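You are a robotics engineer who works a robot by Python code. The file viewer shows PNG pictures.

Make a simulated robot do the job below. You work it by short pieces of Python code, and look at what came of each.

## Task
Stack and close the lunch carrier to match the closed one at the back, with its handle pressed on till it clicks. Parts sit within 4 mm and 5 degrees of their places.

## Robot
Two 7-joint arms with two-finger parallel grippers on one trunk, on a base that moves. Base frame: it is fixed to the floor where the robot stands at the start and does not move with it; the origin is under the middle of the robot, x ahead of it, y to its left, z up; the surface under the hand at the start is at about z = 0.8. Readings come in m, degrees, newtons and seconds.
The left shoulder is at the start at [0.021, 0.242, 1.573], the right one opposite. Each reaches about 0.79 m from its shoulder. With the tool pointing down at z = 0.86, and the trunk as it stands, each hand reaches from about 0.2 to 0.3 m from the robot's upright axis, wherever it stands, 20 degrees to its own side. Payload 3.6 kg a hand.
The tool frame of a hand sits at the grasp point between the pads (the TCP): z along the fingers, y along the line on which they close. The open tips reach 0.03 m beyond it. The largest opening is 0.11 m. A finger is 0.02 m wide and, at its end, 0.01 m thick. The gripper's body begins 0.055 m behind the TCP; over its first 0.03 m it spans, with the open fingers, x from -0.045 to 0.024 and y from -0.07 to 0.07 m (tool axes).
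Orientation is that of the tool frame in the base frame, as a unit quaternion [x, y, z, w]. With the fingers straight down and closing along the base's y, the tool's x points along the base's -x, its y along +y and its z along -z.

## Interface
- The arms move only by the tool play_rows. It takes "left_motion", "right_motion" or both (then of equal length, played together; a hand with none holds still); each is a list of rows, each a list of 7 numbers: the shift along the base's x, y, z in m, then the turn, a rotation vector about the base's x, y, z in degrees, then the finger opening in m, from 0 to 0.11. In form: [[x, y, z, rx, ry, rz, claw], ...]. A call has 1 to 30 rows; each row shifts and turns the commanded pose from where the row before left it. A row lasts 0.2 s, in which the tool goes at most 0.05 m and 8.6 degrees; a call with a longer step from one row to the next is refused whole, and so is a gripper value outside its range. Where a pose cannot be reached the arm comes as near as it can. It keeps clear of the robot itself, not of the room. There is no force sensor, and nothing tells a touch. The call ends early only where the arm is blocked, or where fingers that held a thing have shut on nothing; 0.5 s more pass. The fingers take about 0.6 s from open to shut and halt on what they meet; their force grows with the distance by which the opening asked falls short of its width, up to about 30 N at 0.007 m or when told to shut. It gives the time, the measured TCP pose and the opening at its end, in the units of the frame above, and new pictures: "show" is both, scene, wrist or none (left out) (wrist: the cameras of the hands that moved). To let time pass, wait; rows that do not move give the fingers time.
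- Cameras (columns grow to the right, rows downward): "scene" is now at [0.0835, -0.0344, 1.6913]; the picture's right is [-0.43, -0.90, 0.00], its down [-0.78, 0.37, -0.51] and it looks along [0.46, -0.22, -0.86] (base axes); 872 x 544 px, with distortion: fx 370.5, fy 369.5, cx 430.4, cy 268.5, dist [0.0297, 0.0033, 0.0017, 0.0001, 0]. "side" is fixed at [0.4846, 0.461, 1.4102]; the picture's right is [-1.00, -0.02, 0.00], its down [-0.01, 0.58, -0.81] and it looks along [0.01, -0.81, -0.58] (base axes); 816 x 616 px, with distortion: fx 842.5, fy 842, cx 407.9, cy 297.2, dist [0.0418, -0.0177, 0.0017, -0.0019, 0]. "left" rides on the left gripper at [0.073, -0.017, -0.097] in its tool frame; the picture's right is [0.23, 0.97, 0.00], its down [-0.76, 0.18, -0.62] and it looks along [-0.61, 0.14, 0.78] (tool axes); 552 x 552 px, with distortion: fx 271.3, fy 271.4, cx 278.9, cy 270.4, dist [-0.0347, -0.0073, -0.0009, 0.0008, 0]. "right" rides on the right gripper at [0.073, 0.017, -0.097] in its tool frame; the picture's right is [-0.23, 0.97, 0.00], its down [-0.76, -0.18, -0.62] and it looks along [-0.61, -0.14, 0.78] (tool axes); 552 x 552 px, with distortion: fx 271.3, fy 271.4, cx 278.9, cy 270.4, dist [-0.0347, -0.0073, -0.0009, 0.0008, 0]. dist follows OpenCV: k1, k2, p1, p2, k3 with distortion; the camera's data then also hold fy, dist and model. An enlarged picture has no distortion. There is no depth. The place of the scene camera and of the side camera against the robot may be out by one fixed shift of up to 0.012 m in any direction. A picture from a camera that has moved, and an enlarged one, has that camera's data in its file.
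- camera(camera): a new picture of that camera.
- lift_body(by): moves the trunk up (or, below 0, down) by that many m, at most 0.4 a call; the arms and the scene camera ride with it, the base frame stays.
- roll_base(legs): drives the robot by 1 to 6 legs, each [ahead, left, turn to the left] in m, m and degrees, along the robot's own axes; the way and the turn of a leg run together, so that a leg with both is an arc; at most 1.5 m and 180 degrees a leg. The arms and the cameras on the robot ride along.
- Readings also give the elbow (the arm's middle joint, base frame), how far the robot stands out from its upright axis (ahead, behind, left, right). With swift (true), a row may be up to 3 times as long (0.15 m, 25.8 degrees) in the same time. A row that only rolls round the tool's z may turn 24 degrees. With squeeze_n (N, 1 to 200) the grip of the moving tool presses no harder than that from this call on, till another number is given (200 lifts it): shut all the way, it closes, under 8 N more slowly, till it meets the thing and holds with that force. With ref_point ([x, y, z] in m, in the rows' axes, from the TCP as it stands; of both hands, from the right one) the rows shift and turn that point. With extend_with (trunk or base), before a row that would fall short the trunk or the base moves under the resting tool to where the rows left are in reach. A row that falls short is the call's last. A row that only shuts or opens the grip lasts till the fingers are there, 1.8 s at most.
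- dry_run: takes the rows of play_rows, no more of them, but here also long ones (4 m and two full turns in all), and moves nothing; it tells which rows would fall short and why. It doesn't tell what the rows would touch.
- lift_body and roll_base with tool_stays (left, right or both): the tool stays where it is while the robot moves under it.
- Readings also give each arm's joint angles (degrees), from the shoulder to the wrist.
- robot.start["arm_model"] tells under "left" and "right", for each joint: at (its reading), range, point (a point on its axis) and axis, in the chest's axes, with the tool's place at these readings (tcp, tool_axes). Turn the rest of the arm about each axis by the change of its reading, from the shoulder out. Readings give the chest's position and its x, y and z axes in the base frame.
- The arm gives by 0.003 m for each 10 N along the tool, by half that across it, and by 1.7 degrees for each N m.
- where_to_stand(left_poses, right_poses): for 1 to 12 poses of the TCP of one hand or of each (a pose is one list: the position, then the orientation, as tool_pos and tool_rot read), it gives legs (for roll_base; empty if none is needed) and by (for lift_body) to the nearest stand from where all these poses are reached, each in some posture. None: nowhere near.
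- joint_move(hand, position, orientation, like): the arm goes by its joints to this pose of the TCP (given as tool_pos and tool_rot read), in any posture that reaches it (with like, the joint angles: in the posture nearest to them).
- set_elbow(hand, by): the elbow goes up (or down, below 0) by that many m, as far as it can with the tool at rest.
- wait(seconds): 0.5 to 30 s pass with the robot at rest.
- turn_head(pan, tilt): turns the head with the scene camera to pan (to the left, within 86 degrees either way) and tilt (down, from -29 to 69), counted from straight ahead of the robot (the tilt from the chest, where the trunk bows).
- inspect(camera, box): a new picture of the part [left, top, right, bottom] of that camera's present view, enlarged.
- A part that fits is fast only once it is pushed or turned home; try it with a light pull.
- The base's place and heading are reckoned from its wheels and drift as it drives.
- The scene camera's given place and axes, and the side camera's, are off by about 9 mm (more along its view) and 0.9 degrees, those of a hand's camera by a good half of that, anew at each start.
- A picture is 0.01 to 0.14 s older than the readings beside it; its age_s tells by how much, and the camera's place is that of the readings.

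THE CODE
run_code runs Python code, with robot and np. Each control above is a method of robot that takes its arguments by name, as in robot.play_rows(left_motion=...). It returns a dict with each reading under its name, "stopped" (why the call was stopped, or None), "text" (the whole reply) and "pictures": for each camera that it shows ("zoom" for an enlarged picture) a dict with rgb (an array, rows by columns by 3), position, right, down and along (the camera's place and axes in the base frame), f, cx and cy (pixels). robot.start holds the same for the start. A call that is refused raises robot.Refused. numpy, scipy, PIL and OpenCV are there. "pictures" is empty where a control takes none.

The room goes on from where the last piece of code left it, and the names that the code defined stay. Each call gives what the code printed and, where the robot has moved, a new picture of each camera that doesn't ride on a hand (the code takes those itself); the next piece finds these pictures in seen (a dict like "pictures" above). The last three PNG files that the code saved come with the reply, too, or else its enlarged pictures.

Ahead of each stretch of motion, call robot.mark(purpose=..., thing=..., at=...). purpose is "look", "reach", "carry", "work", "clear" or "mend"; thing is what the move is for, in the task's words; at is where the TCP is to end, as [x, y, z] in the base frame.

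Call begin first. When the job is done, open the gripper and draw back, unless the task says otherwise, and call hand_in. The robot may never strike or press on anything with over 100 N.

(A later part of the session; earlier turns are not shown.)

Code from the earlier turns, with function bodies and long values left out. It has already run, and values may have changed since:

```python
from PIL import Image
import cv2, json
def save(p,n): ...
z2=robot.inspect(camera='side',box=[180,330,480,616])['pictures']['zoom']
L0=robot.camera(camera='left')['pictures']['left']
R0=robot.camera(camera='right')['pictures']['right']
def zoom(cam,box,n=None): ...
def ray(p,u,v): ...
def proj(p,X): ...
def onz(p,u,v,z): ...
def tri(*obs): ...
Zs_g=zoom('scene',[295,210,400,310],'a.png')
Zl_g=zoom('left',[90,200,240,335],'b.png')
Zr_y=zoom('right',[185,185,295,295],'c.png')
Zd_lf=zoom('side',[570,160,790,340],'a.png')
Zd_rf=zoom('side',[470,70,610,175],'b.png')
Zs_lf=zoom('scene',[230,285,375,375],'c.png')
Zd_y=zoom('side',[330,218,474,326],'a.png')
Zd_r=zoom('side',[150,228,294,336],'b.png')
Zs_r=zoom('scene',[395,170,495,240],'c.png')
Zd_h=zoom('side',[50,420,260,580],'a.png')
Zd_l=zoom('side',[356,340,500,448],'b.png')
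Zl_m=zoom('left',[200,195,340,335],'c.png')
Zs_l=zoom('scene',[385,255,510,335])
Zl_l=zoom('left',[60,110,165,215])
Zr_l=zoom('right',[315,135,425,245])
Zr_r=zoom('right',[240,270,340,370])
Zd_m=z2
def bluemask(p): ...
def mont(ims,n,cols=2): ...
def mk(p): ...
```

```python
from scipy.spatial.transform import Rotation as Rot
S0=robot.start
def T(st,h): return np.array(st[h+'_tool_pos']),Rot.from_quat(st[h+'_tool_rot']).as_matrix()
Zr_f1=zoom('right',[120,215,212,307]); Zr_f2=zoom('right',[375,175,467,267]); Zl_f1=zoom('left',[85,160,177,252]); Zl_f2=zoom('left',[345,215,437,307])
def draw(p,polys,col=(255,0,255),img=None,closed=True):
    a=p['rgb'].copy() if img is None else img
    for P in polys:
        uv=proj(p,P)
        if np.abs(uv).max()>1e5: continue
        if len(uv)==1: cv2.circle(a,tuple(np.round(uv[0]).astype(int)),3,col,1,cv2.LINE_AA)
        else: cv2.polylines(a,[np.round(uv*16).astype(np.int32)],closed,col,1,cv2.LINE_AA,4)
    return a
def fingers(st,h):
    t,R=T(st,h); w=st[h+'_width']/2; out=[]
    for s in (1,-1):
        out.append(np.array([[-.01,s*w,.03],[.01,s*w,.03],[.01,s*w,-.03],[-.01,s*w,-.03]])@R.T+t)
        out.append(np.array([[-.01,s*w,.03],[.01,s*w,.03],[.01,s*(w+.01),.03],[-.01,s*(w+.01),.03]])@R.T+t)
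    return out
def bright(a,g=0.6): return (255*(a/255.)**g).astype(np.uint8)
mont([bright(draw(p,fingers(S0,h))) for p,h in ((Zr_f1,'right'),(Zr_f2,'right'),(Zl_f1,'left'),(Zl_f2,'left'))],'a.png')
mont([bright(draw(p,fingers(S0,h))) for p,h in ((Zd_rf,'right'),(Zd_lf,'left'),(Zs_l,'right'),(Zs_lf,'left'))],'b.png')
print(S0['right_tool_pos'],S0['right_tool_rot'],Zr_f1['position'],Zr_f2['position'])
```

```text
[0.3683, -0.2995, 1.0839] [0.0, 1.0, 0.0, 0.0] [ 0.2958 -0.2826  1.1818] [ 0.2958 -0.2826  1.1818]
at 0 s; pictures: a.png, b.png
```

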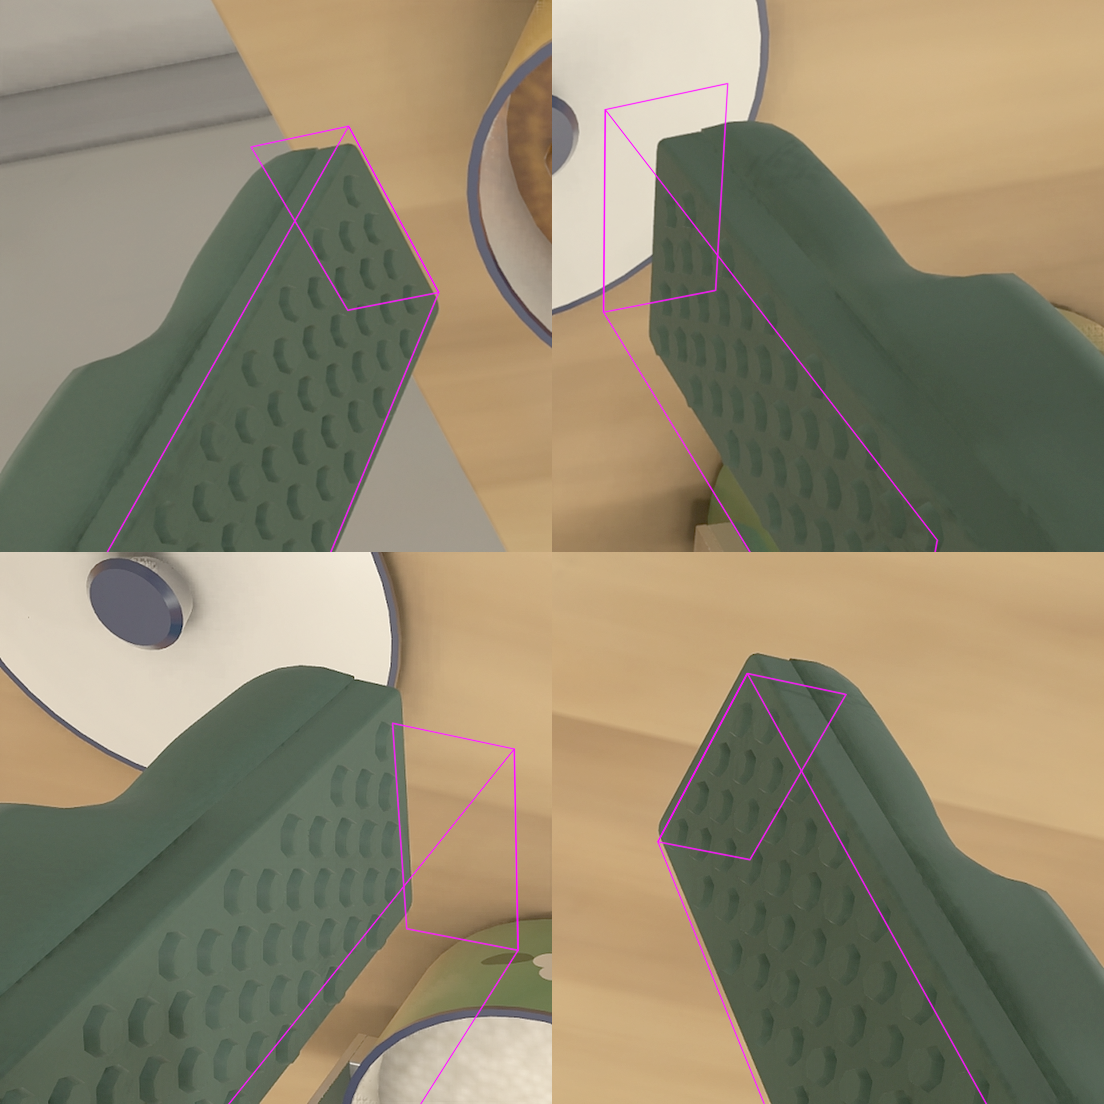

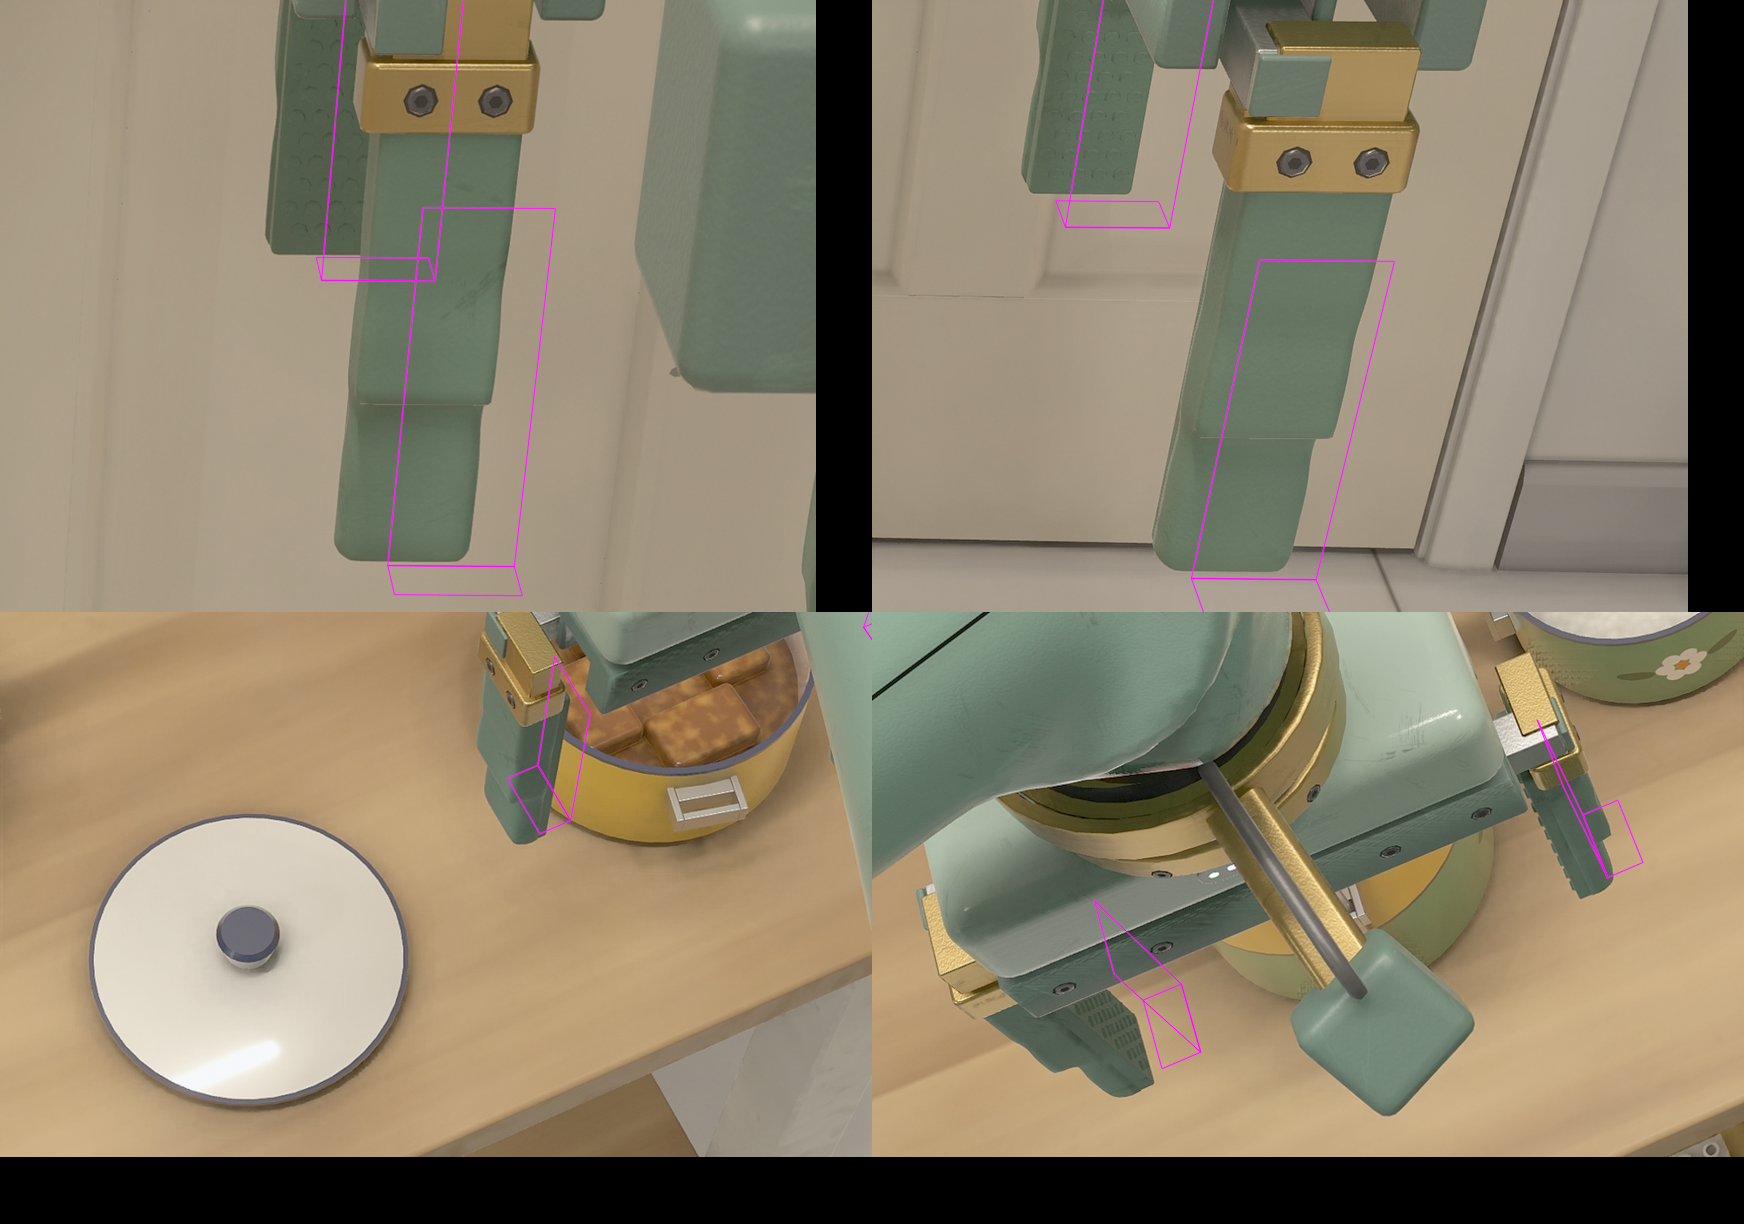

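```python
from scipy.optimize import least_squares
PAR={}; PRI={}
def par(n,v,s=None):
    PAR[n]=np.atleast_1d(np.array(v,float)).copy()
    if s is not None: PRI[n]=(PAR[n].copy(),np.broadcast_to(np.array(s,float),PAR[n].shape).copy())
for c,(a,b) in dict(scene=(.009,.012),side=(.009,.012),left=(.004,.007),right=(.004,.007)).items():
    par('c_'+c,np.zeros(6),[a,a,a*1.3,b,b,b])
def cor(p,cam,P=None):
    P=P or PAR; c=P['c_'+cam]
    R=np.c_[p['right'],p['down'],p['along']]
    U,_,Vt=np.linalg.svd(R); R=U@Vt
    q=dict(p); pos=p['position']+R@c[:3]; R2=R@Rot.from_rotvec(c[3:]).as_matrix()
    if p.get('ep') and ('e_'+p['ep']) in P:   # extra pose error of this stand
        e=P['e_'+p['ep']]; pos=pos+e[:3]; R2=Rot.from_rotvec(e[3:]).as_matrix()@R2
    q['position']=pos; q['right'],q['down'],q['along']=R2.T
    return q
def rays(q,uv):
    uv=np.atleast_2d(np.array(uv,float))
    if q.get('dist') is not None:
        K=np.array([[q['f'],0,q['cx']],[0,q['fy'],q['cy']],[0,0,1.]])
        xy=cv2.undistortPoints(uv[:,None,:],K,np.array(q['dist']))[:,0]
    else: xy=(uv-[q['cx'],q['cy']])/q['f']
    d=xy[:,:1]*q['right']+xy[:,1:]*q['down']+q['along']
    return d/np.linalg.norm(d,axis=1)[:,None]
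OBS=[]
def o_pt(name,p,cam,uv,fn,s=0.0005):
    def r(P):
        q=cor(p,cam,P); X=np.array(fn(P)); z=(X-q['position'])@q['along']
        return (proj(q,X)[0]-uv)*z/q['f']/s
    OBS.append((name+':'+cam,r,s))
def circ_res(q,uv,C,rad,n=np.array([0,0,1.])):
    d=rays(q,uv); t=((C-q['position'])@n)/(d@n); X=q['position']+d*t[:,None]
    return np.linalg.norm(X-C,axis=1)-rad
def o_circ(name,p,cam,uv,fn,s=0.0008):
    def r(P):
        C,rad=fn(P); return circ_res(cor(p,cam,P),uv,np.array(C),rad)/s
    OBS.append((name+':'+cam,r,s))
def rimpts(p,cam,C,rad,tol=0.02,nb=24,mask=None):
    q=cor(p,cam); m=bluemask(p) if mask is None else mask; v,u=np.nonzero(m); uv=np.c_[u,v].astype(float)
    d=rays(q,uv); X=q['position']+d*((C[2]-q['position'][2])/d[:,2])[:,None]
    c=np.array([C[0],C[1],rad])
    for tl in (tol,tol/2,0.005,0.003):
        k=np.abs(np.linalg.norm(X[:,:2]-c[:2],axis=1)-c[2])<tl
        c=least_squares(lambda c:np.r_[np.linalg.norm(X[k,:2]-c[:2],axis=1)-c[2],(c[2]-rad)*2],c,loss='soft_l1',f_scale=.001).x
    a=np.arctan2(X[k,1]-c[1],X[k,0]-c[0]); out=[]
    for a0 in np.linspace(-np.pi,np.pi,nb,endpoint=False):
        j=np.abs((a-a0+np.pi)%(2*np.pi)-np.pi)<0.04
        out.append((j.sum(),uv[k][j].mean(0) if j.sum() else None))
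    med=np.median([o[0] for o in out if o[0]>0])
    return np.array([o[1] for o in out if o[0]>0.4*med])
def solve(show=True,free=None):
    names=[n for n in PAR if free is None or n in free]; sz=np.cumsum([0]+[len(PAR[n]) for n in names])
    def un(x):
        P=dict(PAR); P.update({n:x[sz[i]:sz[i+1]] for i,n in enumerate(names)}); return P
    def f(x):
        P=un(x); return np.concatenate([r(P) for _,r,_ in OBS]+[(P[n]-m)/s for n,(m,s) in PRI.items()])
    r=least_squares(f,np.concatenate([PAR[n] for n in names]),loss='soft_l1',f_scale=2,x_scale=0.01,max_nfev=25)
    PAR.update(un(r.x)); sd=np.sqrt(np.diag(np.linalg.pinv(r.jac.T@r.jac)))
    if show:
        for i,n in enumerate(names): print(n,PAR[n],'+-',np.round(sd[sz[i]:sz[i+1]]*1000,1))
        print(' | '.join('%s %.1f'%(n,np.sqrt(np.mean(rr(PAR)**2))*s*1000) for n,rr,s in OBS))
par('G',[.61,-.07]);par('Y',[.495,-.385]);par('Rd',[.705,-.355]);par('Ld',[.465,-.2]);par('M',[.555,.075,1.0])
par('zr',.87);par('rr',.056);par('zl',.82);par('rl',.056);par('zk',.84);par('zg',.87)
fG=lambda P:([*P['G'],P['zg'][0]],P['rr'][0]); fY=lambda P:([*P['Y'],P['zr'][0]],P['rr'][0]); fR=lambda P:([*P['Rd'],P['zr'][0]],P['rr'][0])
fL=lambda P:([*P['Ld'],P['zl'][0]],P['rl'][0]); fM=lambda P:(P['M'],P['rl'][0])
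OBS.append(('zg=zr',lambda P:(P['zg']-P['zr'])/.001,.001))
for nm,fn,lst in (('G',fG,[(Zs_g,'scene'),(Zl_g,'left')]),('Y',fY,[(Zd_y,'side'),(Zr_y,'right'),(Zs_l,'scene')]),('R',fR,[(Zd_r,'side'),(Zs_r,'scene'),(Zr_r,'right')]),('L',fL,[(Zs_l,'scene'),(Zl_l,'left'),(Zr_l,'right'),(Zd_l,'side')]),('M',fM,[(Zl_m,'left')])):
    for p,cam in lst:
        C,rad=fn(PAR); uv=rimpts(p,cam,C,rad,tol=.025); o_circ(nm,p,cam,uv,fn)
m=bluemask(Zd_m); m[:,:212]=0; m[:185]=0; m[:,605:]=0; m[:240,552:]=0
o_circ('M',Zd_m,'side',rimpts(Zd_m,'side',PAR['M'],.056,mask=m),fM)
fk=lambda P:[*P['Ld'],P['zk'][0]]
o_pt('knob',Zd_l,'side',(399.5,212),fk);o_pt('knob',Zs_l,'scene',(248,319),fk);o_pt('knob',Zl_l,'left',(256,308),fk);o_pt('knob',Zr_l,'right',(275,317),fk)
par('fin',[.002,.03,.01],[.003,.001,.001]); par('scr',[.024,.05,.03,-.062],[.002,.02,.02,.02]); par('fsc',[.005,.015,-.045],.02)
def tool(st,h,fn):
    t,R=T(st,h); return lambda P:t+R@np.array(fn(P))
def ftip(st,h,s,sx): 
    w=st[h+'_width']/2; return tool(st,h,lambda P:[sx*P['fin'][2],s*(w+P['fin'][0]),P['fin'][1]])
def fscr(st,h,s,i): return tool(st,h,lambda P:[P['scr'][0],s*P['scr'][i],P['scr'][3]])
def ffs(st,h,s,sx):
    w=st[h+'_width']/2; return tool(st,h,lambda P:[sx*P['fsc'][0],s*(w+P['fsc'][1]),P['fsc'][2]])
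for p,cam,h,s,sx,uv in [(Zr_f1,'right','right',-1,1,(353,141)),(Zr_f1,'right','right',-1,-1,(441,308)),(Zr_f2,'right','right',1,1,(105,139)),(Zr_f2,'right','right',1,-1,(97,346)),
  (Zl_f1,'left','left',-1,1,(402,137)),(Zl_f1,'left','left',-1,-1,(413,356)),(Zl_f2,'left','left',1,1,(200,99)),(Zl_f2,'left','left',1,-1,(104,277)),
  (Zd_lf,'side','left',-1,-1,(156,194)),(Zd_lf,'side','left',-1,1,(259,194)),(Zd_rf,'side','right',-1,-1,(271,254)),
  (Zs_lf,'scene','left',1,1,(283,471)),(Zs_lf,'scene','left',1,-1,(266,403)),(Zs_lf,'scene','left',-1,1,(709,287))]:
    o_pt('tip',p,cam,uv,ftip(S0,h,s,sx))
for p,cam,h,sx,uv in [(Zd_lf,'side','left',-1,(422,162)),(Zd_lf,'side','left',1,(499,162)),(Zd_rf,'side','right',-1,(421,101)),(Zd_rf,'side','right',1,(495,101)),(Zs_l,'scene','right',-1,(490,54)),(Zs_l,'scene','right',1,(511,88))]:
    o_pt('fsc',p,cam,uv,ffs(S0,h,1,sx))
h2=lambda u,v:((u+.5)/2-.5,(v+.5)/2-.5)
for p,cam,h,s,i,uv in [(Zs_lf,'scene','left',1,1,(192,377)),(Zs_lf,'scene','left',1,2,(289,336)),(Zs_lf,'scene','left',-1,2,(518,239)),(Zs_lf,'scene','left',-1,1,(609,202)),(Zs_l,'scene','right',1,1,(639,73)),(Zs_l,'scene','right',1,2,(711,42)),
  (L0,'left','left',-1,2,h2(259,703)),(L0,'left','left',1,2,h2(815,775)),(L0,'left','left',1,1,h2(990,793)),
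  (R0,'right','right',-1,1,h2(148,785)),(R0,'right','right',-1,2,h2(301,772)),(R0,'right','right',1,2,h2(773,722)),(R0,'right','right',1,1,h2(999,693))]:
    o_pt('scr',p,cam,uv,fscr(S0,h,s,i))
# strips
par('ga',np.pi/2); par('st',[.066,1.02])
def fstrip(s,lat=0): return lambda P:[P['G'][0]+s*P['st'][0]*np.cos(P['ga'][0])+lat*np.sin(P['ga'][0]),P['G'][1]+s*P['st'][0]*np.sin(P['ga'][0])-lat*np.cos(P['ga'][0]),P['st'][1]]
o_pt('strip-',Zd_r,'side',(679,142),fstrip(-1)); o_pt('strip+',z2,'side',(214.5,45),fstrip(1))
o_pt('strip-',Zs_g,'scene',(573.5,80),fstrip(-1),.001); o_pt('strip+',Zs_g,'scene',(261,191),fstrip(1),.001)
par('tc',[.8,-.48,.81]); o_pt('tc',Zd_r,'side',(159,39),lambda P:P['tc'],.001); o_pt('tc',Zs_r,'scene',(604,84),lambda P:P['tc'],.001)
import time; t0=time.time(); solve(); print(time.time()-t0)
```

```text
c_scene [-0.0018  0.0004  0.0098  0.0065  0.0131  0.0058] +- [1.  1.1 1.2 1.5 1.5 1.1]
c_side [ 0.0014  0.0072 -0.006   0.0021  0.0072  0.0017] +- [0.9 1.  1.6 0.9 1.1 1.2]
c_left [ 0.0033  0.0018  0.0095  0.0021  0.0059 -0.0028] +- [0.3 0.7 1.  1.8 1.5 1.4]
c_right [-0.0015 -0.0019  0.0021  0.0013 -0.0028 -0.0147] +- [0.3 0.7 1.  1.7 2.2 1.6]
G [ 0.6104 -0.0836] +- [0.7 0.6]
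Y [ 0.4978 -0.3907] +- [0.5 0.8]
Rd [ 0.711  -0.3634] +- [0.8 0.9]
Ld [ 0.4691 -0.199 ] +- [0.5 0.6]
M [0.5387 0.0739 0.9721] +- [0.7 0.5 1.2]
zr [0.8599] +- [1.3]
rr [0.0587] +- [0.1]
zl [0.8071] +- [1.3]
rl [0.0601] +- [0.1]
zk [0.827] +- [1.3]
zg [0.8599] +- [1.4]
fin [0.0009 0.0296 0.0099] +- [0.3 1.  0.2]
scr [ 0.0237  0.046   0.0253 -0.065 ] +- [0.4 0.3 0.2 1.1]
fsc [ 0.0055  0.0158 -0.0489] +- [0.2 0.5 1.1]
ga [1.5499] +- [5.2]
st [0.0673 1.0106] +- [0.5 1.2]
tc [ 0.8097 -0.5273  0.7984] +- [1.6 2.2 2.3]
zg=zr 0.0 | G:scene 0.1 | G:left 0.1 | Y:side 0.1 | Y:right 0.1 | Y:scene 0.0 | R:side 0.1 | R:scene 0.2 | R:right 0.2 | L:scene 0.0 | L:left 0.1 | L:right 0.1 | L:side 0.1 | M:left 0.1 | M:side 0.2 | knob:side 0.2 | knob:scene 0.2 | knob:left 0.2 | knob:right 0.1 | tip:right 0.1 | tip:right 0.1 | tip:right 0.1 | tip:right 0.4 | tip:left 0.1 | tip:left 0.2 | tip:left 0.2 | tip:left 0.1 | tip:side 0.1 | tip:side 0.3 | tip:side 0.1 | tip:scene 0.2 | tip:scene 0.4 | tip:scene 0.2 | fsc:side 0.1 | fsc:side 0.2 | fsc:side 0.1 | fsc:side 0.2 | fsc:scene 0.1 | fsc:scene 0.1 | scr:scene 0.1 | scr:scene 0.1 | scr:scene 0.1 | scr:scene 0.2 | scr:scene 0.1 | scr:scene 0.1 | scr:left 0.0 | scr:left 0.1 | scr:left 0.1 | scr:right 0.1 | scr:right 0.1 | scr:right 0.1 | scr:right 0.0 | strip-:side 0.1 | strip+:side 0.1 | strip-:scene 0.4 | strip+:scene 0.6 | tc:side 0.0 | tc:scene 0.0
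4.152771234512329
at 0 s; pictures: none, as the robot has not moved
```

```python
def loc(c,a,l,w,z): return np.array([c[0]+l*np.cos(a)-w*np.sin(a),c[1]+l*np.sin(a)+w*np.cos(a),z])
par('ya',-.25);par('ra',.25);par('lug',[.073,.014,-.008])
def flug(n,an,sl,sw): return lambda P:loc(P[n],P[an][0],sl*P['lug'][0],sw*P['lug'][1],P['zr'][0]+P['lug'][2])
for p,cam,sl,sw,uv in [(Zr_y,'right',-1,-1,(212,82)),(Zr_y,'right',-1,1,(321,86)),(Zd_y,'side',-1,-1,(754,251)),(Zd_y,'side',-1,1,(729,320)),(Zd_y,'side',1,1,(67,224)),(Zd_y,'side',1,-1,(104,160))]:
    o_pt('ylug',p,cam,uv,flug('Y','ya',sl,sw))
for p,cam,sl,sw,uv in [(Zd_r,'side',1,1,(55,321)),(Zd_r,'side',1,-1,(53,252)),(Zs_r,'scene',-1,1,(463,437)),(Zs_r,'scene',-1,-1,(520,403)),(Zr_r,'right',-1,-1,(131,249)),(Zr_r,'right',-1,1,(210,220))]:
    o_pt('rlug',p,cam,uv,flug('Rd','ra',sl,sw))
par('H',[.745,-.06]);par('ha',1.45);par('hd',[.073,.014,.807]); par('ma',0.); par('mz',1.0)
def fh(sl,sw): return lambda P:loc(P['H'],P['ha'][0],sl*P['hd'][0],sw*P['hd'][1],P['hd'][2])
for p,cam,sl,sw,uv in [(Zd_h,'side',1,-1,(138,548)),(Zd_h,'side',1,1,(248,575)),(Zd_h,'side',-1,-1,(459,91)),(Zd_h,'side',-1,1,(552,109)),(Zs_g,'scene',1,-1,(207,229)),(Zs_g,'scene',1,1,(209,270)),(Zs_g,'scene',-1,-1,(490,183))]:
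    o_pt('hand',p,cam,uv,fh(sl,sw))
def fmh(sl,sw): return lambda P:loc(P['M'],P['ma'][0],sl*P['hd'][0],sw*P['hd'][1],P['mz'][0])
for p,cam,sl,sw,uv in [(z2,'side',1,1,(160,280)),(z2,'side',-1,1,(642,293)),(z2,'side',-1,-1,(642,229)),(Zl_m,'left',-1,-1,(272,277)),(Zl_m,'left',-1,1,(364,297))]:
    o_pt('mhand',p,cam,uv,fmh(sl,sw))
solve()
D=lambda p:cor(p,'side'); Sx=lambda p:cor(p,'scene'); Rr=lambda p:cor(p,'right'); Ll=lambda p:cor(p,'left')
print('wall edge',onz(D(Zd_h),150,0,.799),onz(D(Zd_h),0,315,.799),onz(Sx(Zs_g),135,166,.799),onz(Sx(Zs_g),610,0,.799))
print('front edge',onz(Sx(Zs_l),420,545,.799),onz(Sx(Zs_l),872,345,.799))
print('grip ends',tri((D(Zd_h),243,293),(Sx(Zs_g),260,187)),tri((D(Zd_h),398,76),(Sx(Zs_g),399,165)))
print('post feet',tri((D(Zd_h),250,472),(Sx(Zs_g),256,241)),tri((D(Zd_h),455,171),(Sx(Zs_g),443,210)))
print('egg',tri((D(Zd_r),365,222),(Sx(Zs_r),400,272)))
print('cube corner',tri((D(Zd_y),485,227),(Rr(Zr_y),255,368)),tri((D(Zd_y),485,227),(Rr(Zr_y),215,260)))
```

```text
c_scene [-0.0018  0.0004  0.0099  0.0066  0.013   0.0056] +- [1.  1.1 1.2 1.4 1.4 1. ]
c_side [ 0.0012  0.0071 -0.0064  0.002   0.0073  0.0022] +- [0.9 1.  1.5 0.9 1.  1.2]
c_left [ 0.0032  0.0018  0.0096  0.002   0.006  -0.003 ] +- [0.3 0.7 1.  1.7 1.5 1.3]
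c_right [-0.0015 -0.002   0.0022  0.0012 -0.003  -0.0146] +- [0.3 0.7 0.9 1.6 2.1 1.5]
G [ 0.6105 -0.0835] +- [0.7 0.5]
Y [ 0.4979 -0.3905] +- [0.5 0.8]
Rd [ 0.711  -0.3634] +- [0.8 0.9]
Ld [ 0.4693 -0.199 ] +- [0.5 0.6]
M [0.5388 0.074  0.9721] +- [0.6 0.4 1.2]
zr [0.86] +- [1.3]
rr [0.0588] +- [0.1]
zl [0.8069] +- [1.3]
rl [0.0601] +- [0.1]
zk [0.8269] +- [1.3]
zg [0.8598] +- [1.4]
fin [0.0009 0.0296 0.0099] +- [0.2 1.  0.2]
scr [ 0.0236  0.046   0.0253 -0.0649] +- [0.4 0.3 0.2 1.1]
fsc [ 0.0055  0.0159 -0.049 ] +- [0.2 0.5 1.1]
ga [1.5496] +- [5.1]
st [0.0673 1.0106] +- [0.5 1.2]
tc [ 0.8097 -0.5271  0.7987] +- [1.6 2.1 2.2]
ya [-0.2465] +- [4.5]
ra [0.2411] +- [4.9]
lug [ 0.0729  0.0138 -0.0108] +- [0.2 0.2 0.2]
H [ 0.7279 -0.0472] +- [1.1 0.8]
ha [1.3164] +- [3.3]
hd [0.0731 0.0134 0.8076] +- [0.2 0.2 1.5]
ma [-0.0244] +- [4.4]
mz [1.0018] +- [1.2]
zg=zr 0.1 | G:scene 0.1 | G:left 0.1 | Y:side 0.1 | Y:right 0.2 | Y:scene 0.1 | R:side 0.1 | R:scene 0.2 | R:right 0.2 | L:scene 0.0 | L:left 0.1 | L:right 0.1 | L:side 0.1 | M:left 0.1 | M:side 0.2 | knob:side 0.2 | knob:scene 0.2 | knob:left 0.2 | knob:right 0.1 | tip:right 0.1 | tip:right 0.1 | tip:right 0.2 | tip:right 0.4 | tip:left 0.1 | tip:left 0.2 | tip:left 0.2 | tip:left 0.1 | tip:side 0.1 | tip:side 0.3 | tip:side 0.1 | tip:scene 0.2 | tip:scene 0.4 | tip:scene 0.2 | fsc:side 0.1 | fsc:side 0.2 | fsc:side 0.1 | fsc:side 0.1 | fsc:scene 0.1 | fsc:scene 0.1 | scr:scene 0.1 | scr:scene 0.1 | scr:scene 0.1 | scr:scene 0.2 | scr:scene 0.1 | scr:scene 0.1 | scr:left 0.0 | scr:left 0.1 | scr:left 0.1 | scr:right 0.1 | scr:right 0.1 | scr:right 0.1 | scr:right 0.0 | strip-:side 0.1 | strip+:side 0.1 | strip-:scene 0.3 | strip+:scene 0.6 | tc:side 0.0 | tc:scene 0.0 | ylug:right 0.1 | ylug:right 0.5 | ylug:side 0.0 | ylug:side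 0.3 | ylug:side 0.2 | ylug:side 0.4 | rlug:side 0.5 | rlug:side 0.2 | rlug:scene 0.8 | rlug:scene 0.5 | rlug:right 0.5 | rlug:right 0.8 | hand:side 0.1 | hand:side 0.2 | hand:side 0.4 | hand:side 0.2 | hand:scene 0.3 | hand:scene 0.4 | hand:scene 0.2 | mhand:side 0.2 | mhand:side 0.1 | mhand:side 0.1 | mhand:left 0.3 | mhand:left 0.4
wall edge [ 0.8166 -0.1619  0.799 ] [ 0.8183 -0.0529  0.799 ] [0.8214 0.0442 0.799 ] [ 0.8177 -0.2271  0.799 ]
front edge [ 0.3703 -0.2222  0.799 ] [ 0.3664 -0.4167  0.799 ]
grip ends (array([ 0.7368, -0.0132,  0.8534]), [0.0, 0.0]) (array([ 0.7192, -0.0798,  0.8539]), [0.1, 0.1])
post feet (array([ 0.7403, -0.0001,  0.8082]), [0.1, 0.1]) (array([ 0.7167, -0.0934,  0.8075]), [0.3, 0.3])
egg (array([ 0.7264, -0.3878,  0.8377]), [0.4, 0.4])
cube corner (array([ 0.4904, -0.3913,  0.8624]), [12.9, 12.9]) (array([ 0.4806, -0.4069,  0.8405]), [1.0, 1.0])
at 0 s; pictures: none, as the robot has not moved
```

```python
R_DOWN=Rot.from_quat([0,1,0,0])
def ori(psi): return Rot.from_euler('z',psi,degrees=True)*R_DOWN
def pinch(c,psi,z,r=.0588):
    a=np.radians(psi); return np.array([c[0]-r*np.sin(a),c[1]+r*np.cos(a),z])
def pose(p,R): return [float(x) for x in list(p)+list(R.as_quat())]
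ya,ra,ga,ha=[float(np.degrees(PAR[k][0])) for k in ('ya','ra','ga','ha')]
print(ya,ra,ga,ha)
PS=dict(y=pose(pinch(PAR['Y'],ya,.873),ori(ya)),r=pose(pinch(PAR['Rd'],ra,.873),ori(ra)),ghi=pose(pinch(PAR['G'],ga,1.11),ori(ga)),glo=pose(pinch(PAR['G'],ga,.925),ori(ga)),
 l=pose([*PAR['Ld'],.842],ori(60)),l2=pose([*PAR['G'],1.0],ori(ga)),h=pose([*PAR['H'],.868],ori(ha)),h2=pose([*PAR['G'],1.1],ori(ga)))
for k,v in PS.items(): print(k,robot.where_to_stand(right_poses=[v])['text'])
print('all',robot.where_to_stand(right_poses=list(PS.values()))['text'])
print('left h',robot.where_to_stand(left_poses=[pose([*PAR['H'],.868],ori(ha-180)),pose([*PAR['G'],1.1],ori(ga-180))],right_poses=list(PS.values())[:6])['text'])
print('base front',onz(Ll(L0),280,27,.15),onz(Ll(L0),280,27,.3),onz(Ll(L0),325,40,.1))
print('shelf',tri((Ll(L0),297/2,160/2),(Rr(R0),570/2,217/2)))
```

```text
-14.121014330335997 13.816086729812538 88.78327346649904 75.42368959473204
y legs: []
by: -0.4
r legs: [[0.15, -0.075, 0.0]]
by: -0.4
ghi legs: [[0.15, 0.075, 0.0]]
by: 0.0
glo legs: [[0.075, 0.0, 0.0]]
by: -0.3
l legs: []
by: -0.3
l2 legs: [[0.15, 0.075, 0.0]]
by: -0.2
h legs: [[0.15, 0.075, 0.0]]
by: -0.5
h2 legs: [[0.15, 0.075, 0.0]]
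by: -0.1
all legs: [[0.15, 0.0, 0.0], [0.0, 0.0, 30.0]]
by: -0.3
left h legs: [[0.15, -0.15, 0.0]]
by: -0.5
base front [0.1956 0.0152 0.15  ] [0.2073 0.017  0.3   ] [0.1894 0.1664 0.1   ]
shelf (array([ 0.3984, -0.3012,  0.3726]), [1.0, 1.0])
at 0 s; pictures: scene, side
```

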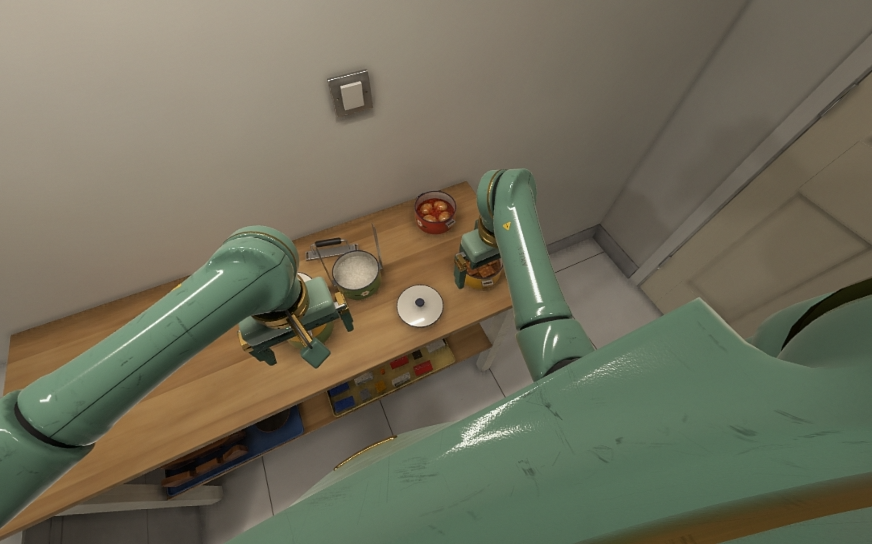

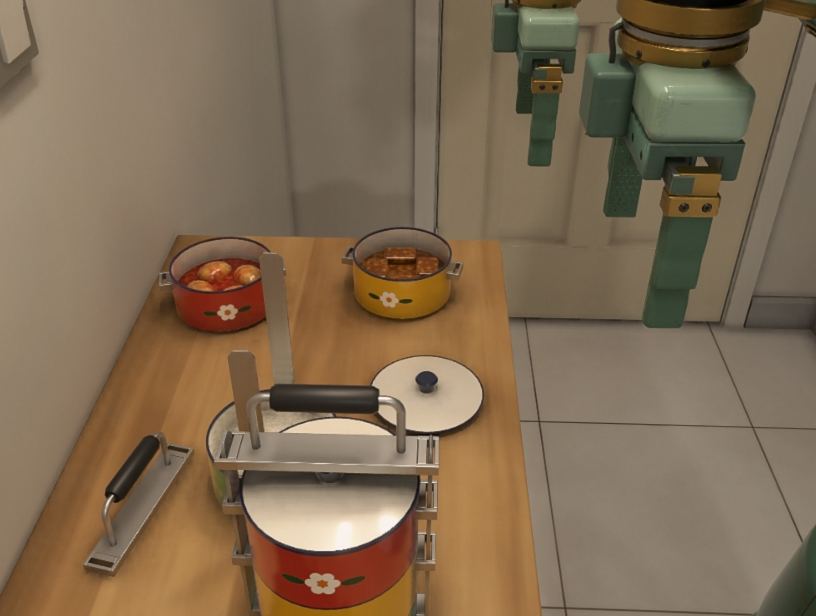

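```python
Zl_b=zoom('left',[200,0,380,140],'a.png'); Zr_b=zoom('right',[190,0,400,150],'b.png'); Zs_b=zoom('scene',[250,310,550,500],'c.png')
```

```text
at 0 s; pictures: a.png, b.png, c.png
```

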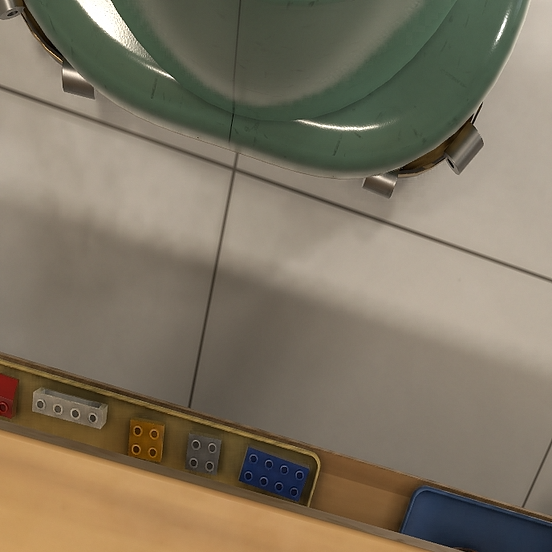

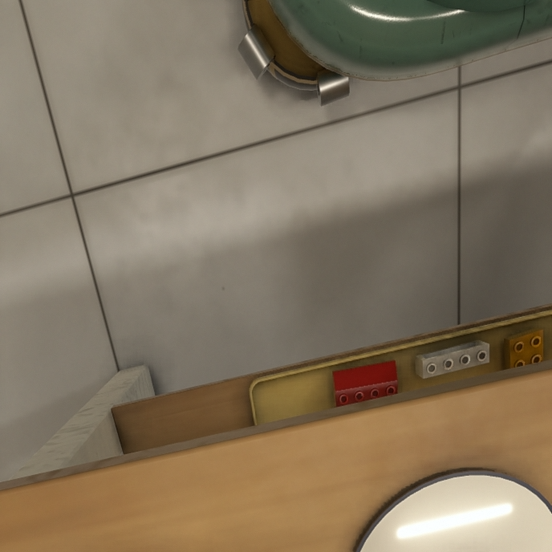

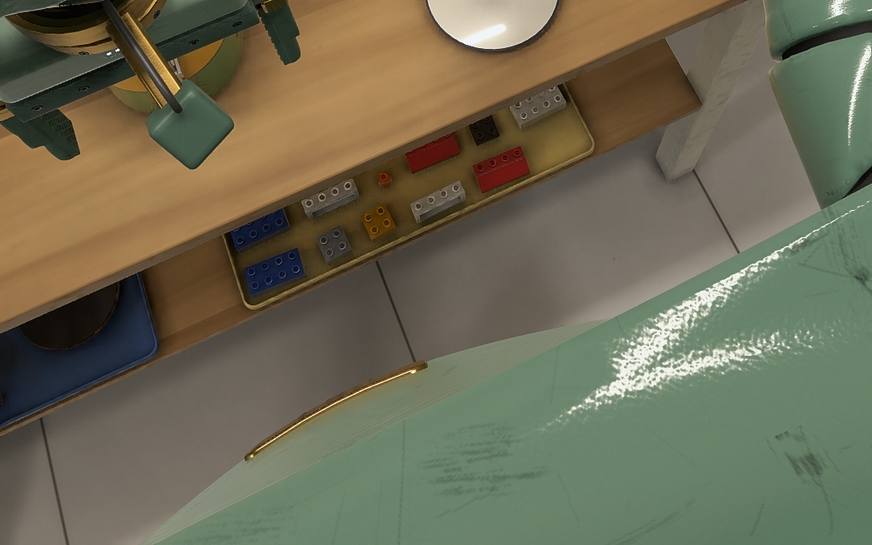

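```python
print(tri((Ll(Zl_b),231,143),(Rr(Zr_b),517,42)),tri((Ll(Zl_b),78,80),(Rr(Zr_b),334,88)),tri((Ll(Zl_b),8,5),(Rr(Zr_b),254,53)))
print('leg foot',onz(Rr(Zr_b),148,366,0),onz(Rr(Zr_b),120,371,0),'shelf corner',tri((Rr(Zr_b),112,406),(Sx(Zs_b),702,103)))
AM=S0['arm_model']
def fk(h,q):
    m=AM[h]; R=np.eye(3); t=np.zeros(3); pts=[]
    for i in range(7):
        a=np.array(m['axis'][i]); a=a/np.linalg.norm(a); p=np.array(m['point'][i])
        pts.append(R@p+t)
        Ri=cv2.Rodrigues(a*np.radians(q[i]-m['at'][i]))[0]
        t=t+R@(p-Ri@p); R=R@Ri
    return R@np.array(m['tcp'])+t,R@np.array(m['tool_axes']).T,np.array(pts)
def ik(h,p,R,q0,chest):
    cp,cR=chest; pl=cR.T@(np.array(p)-cp); Rl=cR.T@R.as_matrix(); rg=np.array(AM[h]['range'])
    def f(q):
        t,Rr_,_=fk(h,q); return np.r_[(t-pl)*1000,cv2.Rodrigues(Rr_@Rl.T)[0].ravel()*300,(q-q0)*0.01]
    r=least_squares(f,np.clip(q0,rg[:,0]+3.1,rg[:,1]-3.1),bounds=(rg[:,0]+3,rg[:,1]-3),max_nfev=40)
    return r.x,np.linalg.norm(r.fun[:6]),fk(h,r.x)[2]@cR.T+cp
def ch(x,y,hd,by): return np.array([x,y,1.573+by]),Rot.from_euler('z',hd,degrees=True).as_matrix()
for st in [(.15,0,30,-.3),(.13,-.03,25,-.3),(.13,-.03,20,-.35),(.15,-.02,0,-.4)]:
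    print(st); q=np.array(S0['right_joint angles'])
    for k in ['y','ghi','glo','ghi','r','ghi','l','l2','h2','h','h2']:
        q,e,pts=ik('right',PS[k][:3],Rot.from_quat(PS[k][3:]),q,ch(*st)); print('  ',k,np.round(q),round(e,1),'elbow',pts[3],'sw',round(np.linalg.norm(pts[5]-pts[1]),3))
```

```text
(array([0.2012, 0.0021, 0.2312]), [0.8, 0.8]) (array([ 0.1832, -0.1601,  0.1281]), [0.1, 0.1]) (array([ 0.1392, -0.2384,  0.0993]), [5.1, 5.1])
leg foot [ 0.4005 -0.4547  0.    ] [ 0.3975 -0.4979  0.    ] shelf corner (array([ 0.3922, -0.4451,  0.3887]), [0.5, 0.5])
(0.15, 0, 30, -0.3)
   y [-21.   7.  47. 124. 142. 147. 129.] 0.0 elbow [ 0.2377 -0.2958  0.9793] sw 0.336
   ghi [ 20.  46. -19. 139. 161. 161. 100.] 98.5 elbow [ 0.4849 -0.3383  1.0732] sw 0.266
   glo [  6.  35. -17. 125. 156. 152.  93.] 0.0 elbow [ 0.421  -0.3213  1.0172] sw 0.329
   ghi [ 20.  46. -19. 139. 161. 161. 100.] 98.5 elbow [ 0.4849 -0.3383  1.0732] sw 0.266
   r [  6.  27.  29.  88. 151. 136. 118.] 0.0 elbow [ 0.413  -0.3073  1.007 ] sw 0.472
   ghi [ 20.  46. -19. 139. 161. 161. 100.] 98.5 elbow [ 0.4849 -0.3383  1.0732] sw 0.266
   l [-32.  18.  11. 131. 157. 125. 110.] 0.0 elbow [ 0.2244 -0.3512  1.0065] sw 0.302
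   l2 [ 22.  42. -19. 120. 161. 161.  87.] 9.5 elbow [ 0.4872 -0.318   1.0627] sw 0.353
   h2 [ 27.  44. -18. 124. 161. 161.  89.] 81.1 elbow [ 0.5047 -0.3191  1.0815] sw 0.332
   h [ 29.  20. -11.  74. 159. 126.  95.] 0.0 elbow [ 0.4856 -0.203   1.0303] sw 0.513
   h2 [ 27.  44. -18. 124. 161. 161.  89.] 81.1 elbow [ 0.5047 -0.3191  1.0815] sw 0.332
(0.13, -0.03, 25, -0.3)
   y [-13.  10.  34. 121. 134. 151. 131.] 0.0 elbow [ 0.2379 -0.3229  0.9711] sw 0.349
   ghi [ 37.  38. -33. 125. 161. 161.  97.] 88.7 elbow [ 0.4824 -0.33    1.0832] sw 0.328
   glo [ 19.  29. -28. 114. 155. 151.  92.] 0.0 elbow [ 0.4149 -0.3184  1.0185] sw 0.376
   ghi [ 37.  38. -33. 125. 161. 161.  97.] 88.7 elbow [ 0.4824 -0.33    1.0832] sw 0.328
   r [ 18.  27.  15.  80. 153. 131. 125.] 0.0 elbow [ 0.4116 -0.3282  1.0196] sw 0.499
   ghi [ 37.  38. -33. 125. 161. 161.  97.] 88.7 elbow [ 0.4824 -0.33    1.0832] sw 0.328
   l [-18.  17.   1. 125. 147. 134. 104.] 0.0 elbow [ 0.2279 -0.3502  0.9805] sw 0.329
   l2 [ 36.  34. -31. 108. 160. 161.  85.] 0.0 elbow [ 0.4802 -0.3146  1.0741] sw 0.402
   h2 [ 43.  36. -31. 110. 161. 161.  87.] 65.9 elbow [ 0.5008 -0.3118  1.0996] sw 0.391
   h [ 41.   7.  -9.  55. 152. 117.  93.] 0.0 elbow [ 0.4697 -0.1779  1.0591] sw 0.559
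   h2 [ 43.  36. -31. 110. 161. 161.  87.] 65.9 elbow [ 0.5008 -0.3118  1.0996] sw 0.391
(0.13, -0.03, 20, -0.35)
   y [-12.  28.  22. 124. 143. 161. 142.] 0.0 elbow [ 0.2547 -0.4062  0.9524] sw 0.334
   ghi [ 47.  32. -37. 119. 161. 161.  95.] 116.6 elbow [ 0.4859 -0.3181  1.0542] sw 0.354
   glo [ 33.  30. -38. 114. 159. 159.  92.] 0.0 elbow [ 0.4412 -0.3254  1.0034] sw 0.378
   ghi [ 47.  32. -37. 119. 161. 161.  95.] 116.6 elbow [ 0.4859 -0.3181  1.0542] sw 0.354
   r [ 26.  30.   4.  80. 152. 140. 124.] 0.0 elbow [ 0.4194 -0.3499  0.9935] sw 0.496
   ghi [ 47.  32. -37. 119. 161. 161.  95.] 116.6 elbow [ 0.486  -0.3181  1.0542] sw 0.354
   l [ -7.  33. -12. 129. 156. 142. 115.] 0.0 elbow [ 0.2817 -0.4059  0.956 ] sw 0.31
   l2 [ 46.  30. -37. 104. 161. 161.  84.] 25.0 elbow [ 0.4819 -0.3102  1.0454] sw 0.417
   h2 [ 54.  30. -37. 103. 161. 161.  84.] 88.9 elbow [ 0.5042 -0.2989  1.0776] sw 0.42
   h [ 49.   8. -22.  54. 159. 123.  95.] 0.0 elbow [ 0.4791 -0.194   1.0404] sw 0.562
   h2 [ 54.  30. -37. 103. 161. 161.  84.] 88.9 elbow [ 0.5042 -0.2989  1.0776] sw 0.42
(0.15, -0.02, 0, -0.4)
   y [ 25. -20.  32. 113.  74. 161.  79.] 33.9 elbow [ 0.3176 -0.1694  0.9129] sw 0.38
   ghi [ 66.   8. -47.  95. 161. 161.  82.] 119.2 elbow [ 0.4624 -0.2821  1.0637] sw 0.448
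   glo [ 51.  13. -53. 101. 161. 161.  85.] 5.4 elbow [ 0.4206 -0.3115  0.9925] sw 0.427
   ghi [ 66.   8. -47.  95. 161. 161.  82.] 119.2 elbow [ 0.4624 -0.2821  1.0637] sw 0.448
   r [ 48.  12. -10.  64. 141. 142. 115.] 0.0 elbow [ 0.4171 -0.3191  0.99  ] sw 0.541
   ghi [ 66.   8. -47.  95. 161. 161.  82.] 119.2 elbow [ 0.4624 -0.2821  1.0637] sw 0.448
   l [ 24.  32. -41. 123. 160. 152. 112.] 0.0 elbow [ 0.301  -0.4122  0.9319] sw 0.337
   l2 [ 62.   8. -48.  85. 161. 161.  76.] 27.7 elbow [ 0.4546 -0.2845  1.0453] sw 0.481
   h2 [ 74.   3. -46.  73. 161. 161.  71.] 79.1 elbow [ 0.4758 -0.256   1.1074] sw 0.517
   h [ 73. -20. -10.  11. 152. 102.  94.] 5.4 elbow [ 0.4567 -0.1514  1.1136] sw 0.603
   h2 [ 74.   3. -46.  73. 161. 161.  71.] 79.1 elbow [ 0.4758 -0.256   1.1074] sw 0.517
at 0 s; pictures: none, as the robot has not moved
```

```python
PS['ghi']=pose(pinch(PAR['G'],ga,1.10),ori(ga)); PS['h2']=pose([*PAR['G'],1.095],ori(ga))
res=[]
t0=time.time()
for st in [(.15,y,hd,by) for y in (0,.03) for hd in (20,30,40) for by in (-.15,-.18,-.21)]:
    q=np.array(S0['right_joint angles']); o=[]
    for k in ['y','ghi','glo','r','l','h','h2']:
        q,e,pts=ik('right',PS[k][:3],Rot.from_quat(PS[k][3:]),q,ch(*st)); o.append('%s e%.0f q4=%.0f q5=%.0f q6=%.0f'%(k,e,q[3],q[4],q[5]))
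    print(st,' | '.join(o[i] for i in (1,3,5,6)))
print(time.time()-t0)
```

```text
(0.15, 0, 20, -0.15) ghi e0 q4=119 q5=161 q6=153 | r e0 q4=43 q5=156 q6=88 | h e20 q4=11 q5=160 q6=68 | h2 e164 q4=5 q5=127 q6=111
(0.15, 0, 20, -0.18) ghi e0 q4=121 q5=161 q6=160 | r e0 q4=54 q5=155 q6=98 | h e5 q4=11 q5=159 q6=73 | h2 e0 q4=108 q5=161 q6=156
(0.15, 0, 20, -0.21) ghi e19 q4=123 q5=161 q6=161 | r e0 q4=62 q5=155 q6=107 | h e0 q4=33 q5=156 q6=91 | h2 e4 q4=110 q5=161 q6=161
(0.15, 0, 30, -0.15) ghi e0 q4=128 q5=152 q6=161 | r e0 q4=57 q5=147 q6=95 | h e0 q4=33 q5=156 q6=82 | h2 e0 q4=116 q5=149 q6=160
(0.15, 0, 30, -0.18) ghi e1 q4=130 q5=161 q6=161 | r e0 q4=65 q5=146 q6=104 | h e0 q4=47 q5=156 q6=94 | h2 e0 q4=118 q5=161 q6=158
(0.15, 0, 30, -0.21) ghi e24 q4=133 q5=161 q6=161 | r e0 q4=72 q5=145 q6=113 | h e0 q4=56 q5=154 q6=104 | h2 e13 q4=120 q5=161 q6=161
(0.15, 0, 40, -0.15) ghi e0 q4=136 q5=161 q6=154 | r e0 q4=65 q5=161 q6=97 | h e0 q4=54 q5=160 q6=92 | h2 e0 q4=124 q5=161 q6=153
(0.15, 0, 40, -0.18) ghi e2 q4=138 q5=161 q6=161 | r e0 q4=73 q5=149 q6=107 | h e0 q4=63 q5=155 q6=102 | h2 e0 q4=127 q5=161 q6=160
(0.15, 0, 40, -0.21) ghi e25 q4=141 q5=161 q6=161 | r e0 q4=79 q5=156 q6=114 | h e0 q4=70 q5=160 q6=109 | h2 e19 q4=129 q5=161 q6=161
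(0.15, 0.03, 20, -0.15) ghi e0 q4=121 q5=151 q6=161 | r e0 q4=39 q5=149 q6=86 | h e13 q4=11 q5=157 q6=68 | h2 e172 q4=5 q5=122 q6=111
(0.15, 0.03, 20, -0.18) ghi e0 q4=124 q5=161 q6=160 | r e0 q4=51 q5=158 q6=97 | h e0 q4=22 q5=159 q6=80 | h2 e0 q4=111 q5=161 q6=156
(0.15, 0.03, 20, -0.21) ghi e20 q4=126 q5=161 q6=161 | r e0 q4=60 q5=144 q6=107 | h e0 q4=40 q5=153 q6=95 | h2 e6 q4=112 q5=161 q6=161
(0.15, 0.03, 30, -0.15) ghi e0 q4=130 q5=153 q6=161 | r e0 q4=54 q5=159 q6=93 | h e0 q4=39 q5=159 q6=85 | h2 e0 q4=118 q5=149 q6=161
(0.15, 0.03, 30, -0.18) ghi e2 q4=132 q5=161 q6=161 | r e0 q4=62 q5=145 q6=103 | h e0 q4=51 q5=160 q6=96 | h2 e0 q4=120 q5=160 q6=160
(0.15, 0.03, 30, -0.21) ghi e24 q4=135 q5=161 q6=161 | r e0 q4=70 q5=145 q6=112 | h e0 q4=60 q5=151 q6=106 | h2 e15 q4=122 q5=161 q6=161
(0.15, 0.03, 40, -0.15) ghi e0 q4=137 q5=161 q6=153 | r e0 q4=61 q5=161 q6=96 | h e0 q4=57 q5=159 q6=94 | h2 e0 q4=126 q5=161 q6=153
(0.15, 0.03, 40, -0.18) ghi e2 q4=140 q5=161 q6=161 | r e0 q4=69 q5=159 q6=104 | h e0 q4=65 q5=160 q6=102 | h2 e0 q4=128 q5=160 q6=160
(0.15, 0.03, 40, -0.21) ghi e26 q4=141 q5=161 q6=161 | r e0 q4=76 q5=153 q6=113 | h e0 q4=73 q5=159 q6=110 | h2 e19 q4=131 q5=161 q6=161
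3.6625189781188965
at 0 s; pictures: none, as the robot has not moved
```

```python
q=np.array(S0['right_joint angles'])
for s in np.linspace(0,1,6):
    q,e,pts=ik('right',S0['right_tool_pos'],R_DOWN,q,ch(.15*s,0,30*s,0)); print(np.round(q),round(e,1),pts[3])
a=np.array(S0['right_tool_pos'])-[0,0,.15]; b=pinch(PAR['Y'],ya,.92)
for s in np.linspace(0,1,4):
    q,e,pts=ik('right',a+(b-a)*s,ori(ya*s),q,ch(.15,0,30,-.15)); print(np.round(q),round(e,1),pts[3])
```

```text
[  8.  -6.  17.  91. 132. 119. 123.] 0.0 [ 0.0902 -0.2193  1.2688]
[ -2.  -6.  22. 102. 133. 122. 121.] 0.0 [ 0.0913 -0.2164  1.2611]
[-10.  -8.  29. 111. 136. 121. 120.] 0.0 [ 0.0935 -0.2093  1.2628]
[-17. -14.  38. 118. 140. 118. 118.] 0.0 [ 0.0996 -0.1919  1.2729]
[-26. -17.  43. 123. 149. 113. 122.] 0.0 [ 0.0998 -0.1928  1.2918]
[-38. -20.  44. 126. 161. 104. 130.] 0.9 [ 0.099  -0.2075  1.3232]
[-38. -20.  44. 126. 161. 104. 130.] 0.9 [ 0.099  -0.2075  1.1732]
[-31. -13.  46. 121. 158. 109. 134.] 0.0 [ 0.1408 -0.2267  1.1478]
[-23.  -7.  48. 114. 155. 114. 136.] 0.0 [ 0.1882 -0.2362  1.1284]
[-15.  -2.  49. 106. 151. 116. 138.] 0.0 [ 0.2383 -0.24    1.1165]
at 0 s; pictures: none, as the robot has not moved
```

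```python
from scipy.spatial.transform import Slerp
from scipy.interpolate import PchipInterpolator
ST=dict(S0)
def upd(r):
    ST.update({k:v for k,v in r.items() if k not in('pictures',)}); return r
def cur(h='right'): return np.array(ST[h+'_tool_pos']),Rot.from_quat(ST[h+'_tool_rot'])
def plan(wps,R1=None,w=None,w0=None,h='right',step=.035,dstep=7,start=None,ease=True,rspan=(0,1),wspan=(0,.7)):
    p0,Rs=start or cur(h); R1=Rs if R1 is None else R1
    P=np.array([p0]+[np.array(x,float) for x in wps]); d=np.r_[0,np.cumsum(np.linalg.norm(np.diff(P,axis=0),axis=1)+1e-9)]
    sp=PchipInterpolator(d/d[-1],P); rv=(R1*Rs.inv()).as_rotvec(degrees=True)
    w0=w if w0 is None else w0
    for n in range(1,80):
        t=np.linspace(0,1,n+1); s=(t-0.6*np.sin(2*np.pi*t)/(2*np.pi)) if ease else t
        X=sp(s); fr=np.clip((s-rspan[0])/(rspan[1]-rspan[0]),0,1)
        if np.linalg.norm(np.diff(X,axis=0),axis=1).max()<=step and np.diff(fr).max()*np.linalg.norm(rv)<=dstep: break
    fw=np.clip((s-wspan[0])/(wspan[1]-wspan[0]),0,1)
    return [[float(x) for x in (*(X[i+1]-X[i]),*(rv*(fr[i+1]-fr[i])),min(.11,w0+(w-w0)*fw[i+1]))] for i in range(n)]
def rep(r):
    print('stopped',r['stopped'],'t',r['time_s'],'R',r['right_tool_pos'],'ypr',np.round((Rot.from_quat(r['right_tool_rot'])*R_DOWN.inv()).as_euler('ZYX',degrees=True),2),'w',r['right_width'],'q',r['right_joint angles'],'chest',r['chest position'])
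def play(rows,**k):
    r=upd(robot.play_rows(right_motion=rows,**k)); rep(r); return r
tgt=pinch(PAR['Y'],ya,1.095)
rows=plan([tgt],ori(ya),w=.024,w0=.11)
dr=robot.dry_run(right_motion=rows); print(dr['text'])
```

```text
every row is in reach
at 0 s; pictures: scene, side
```

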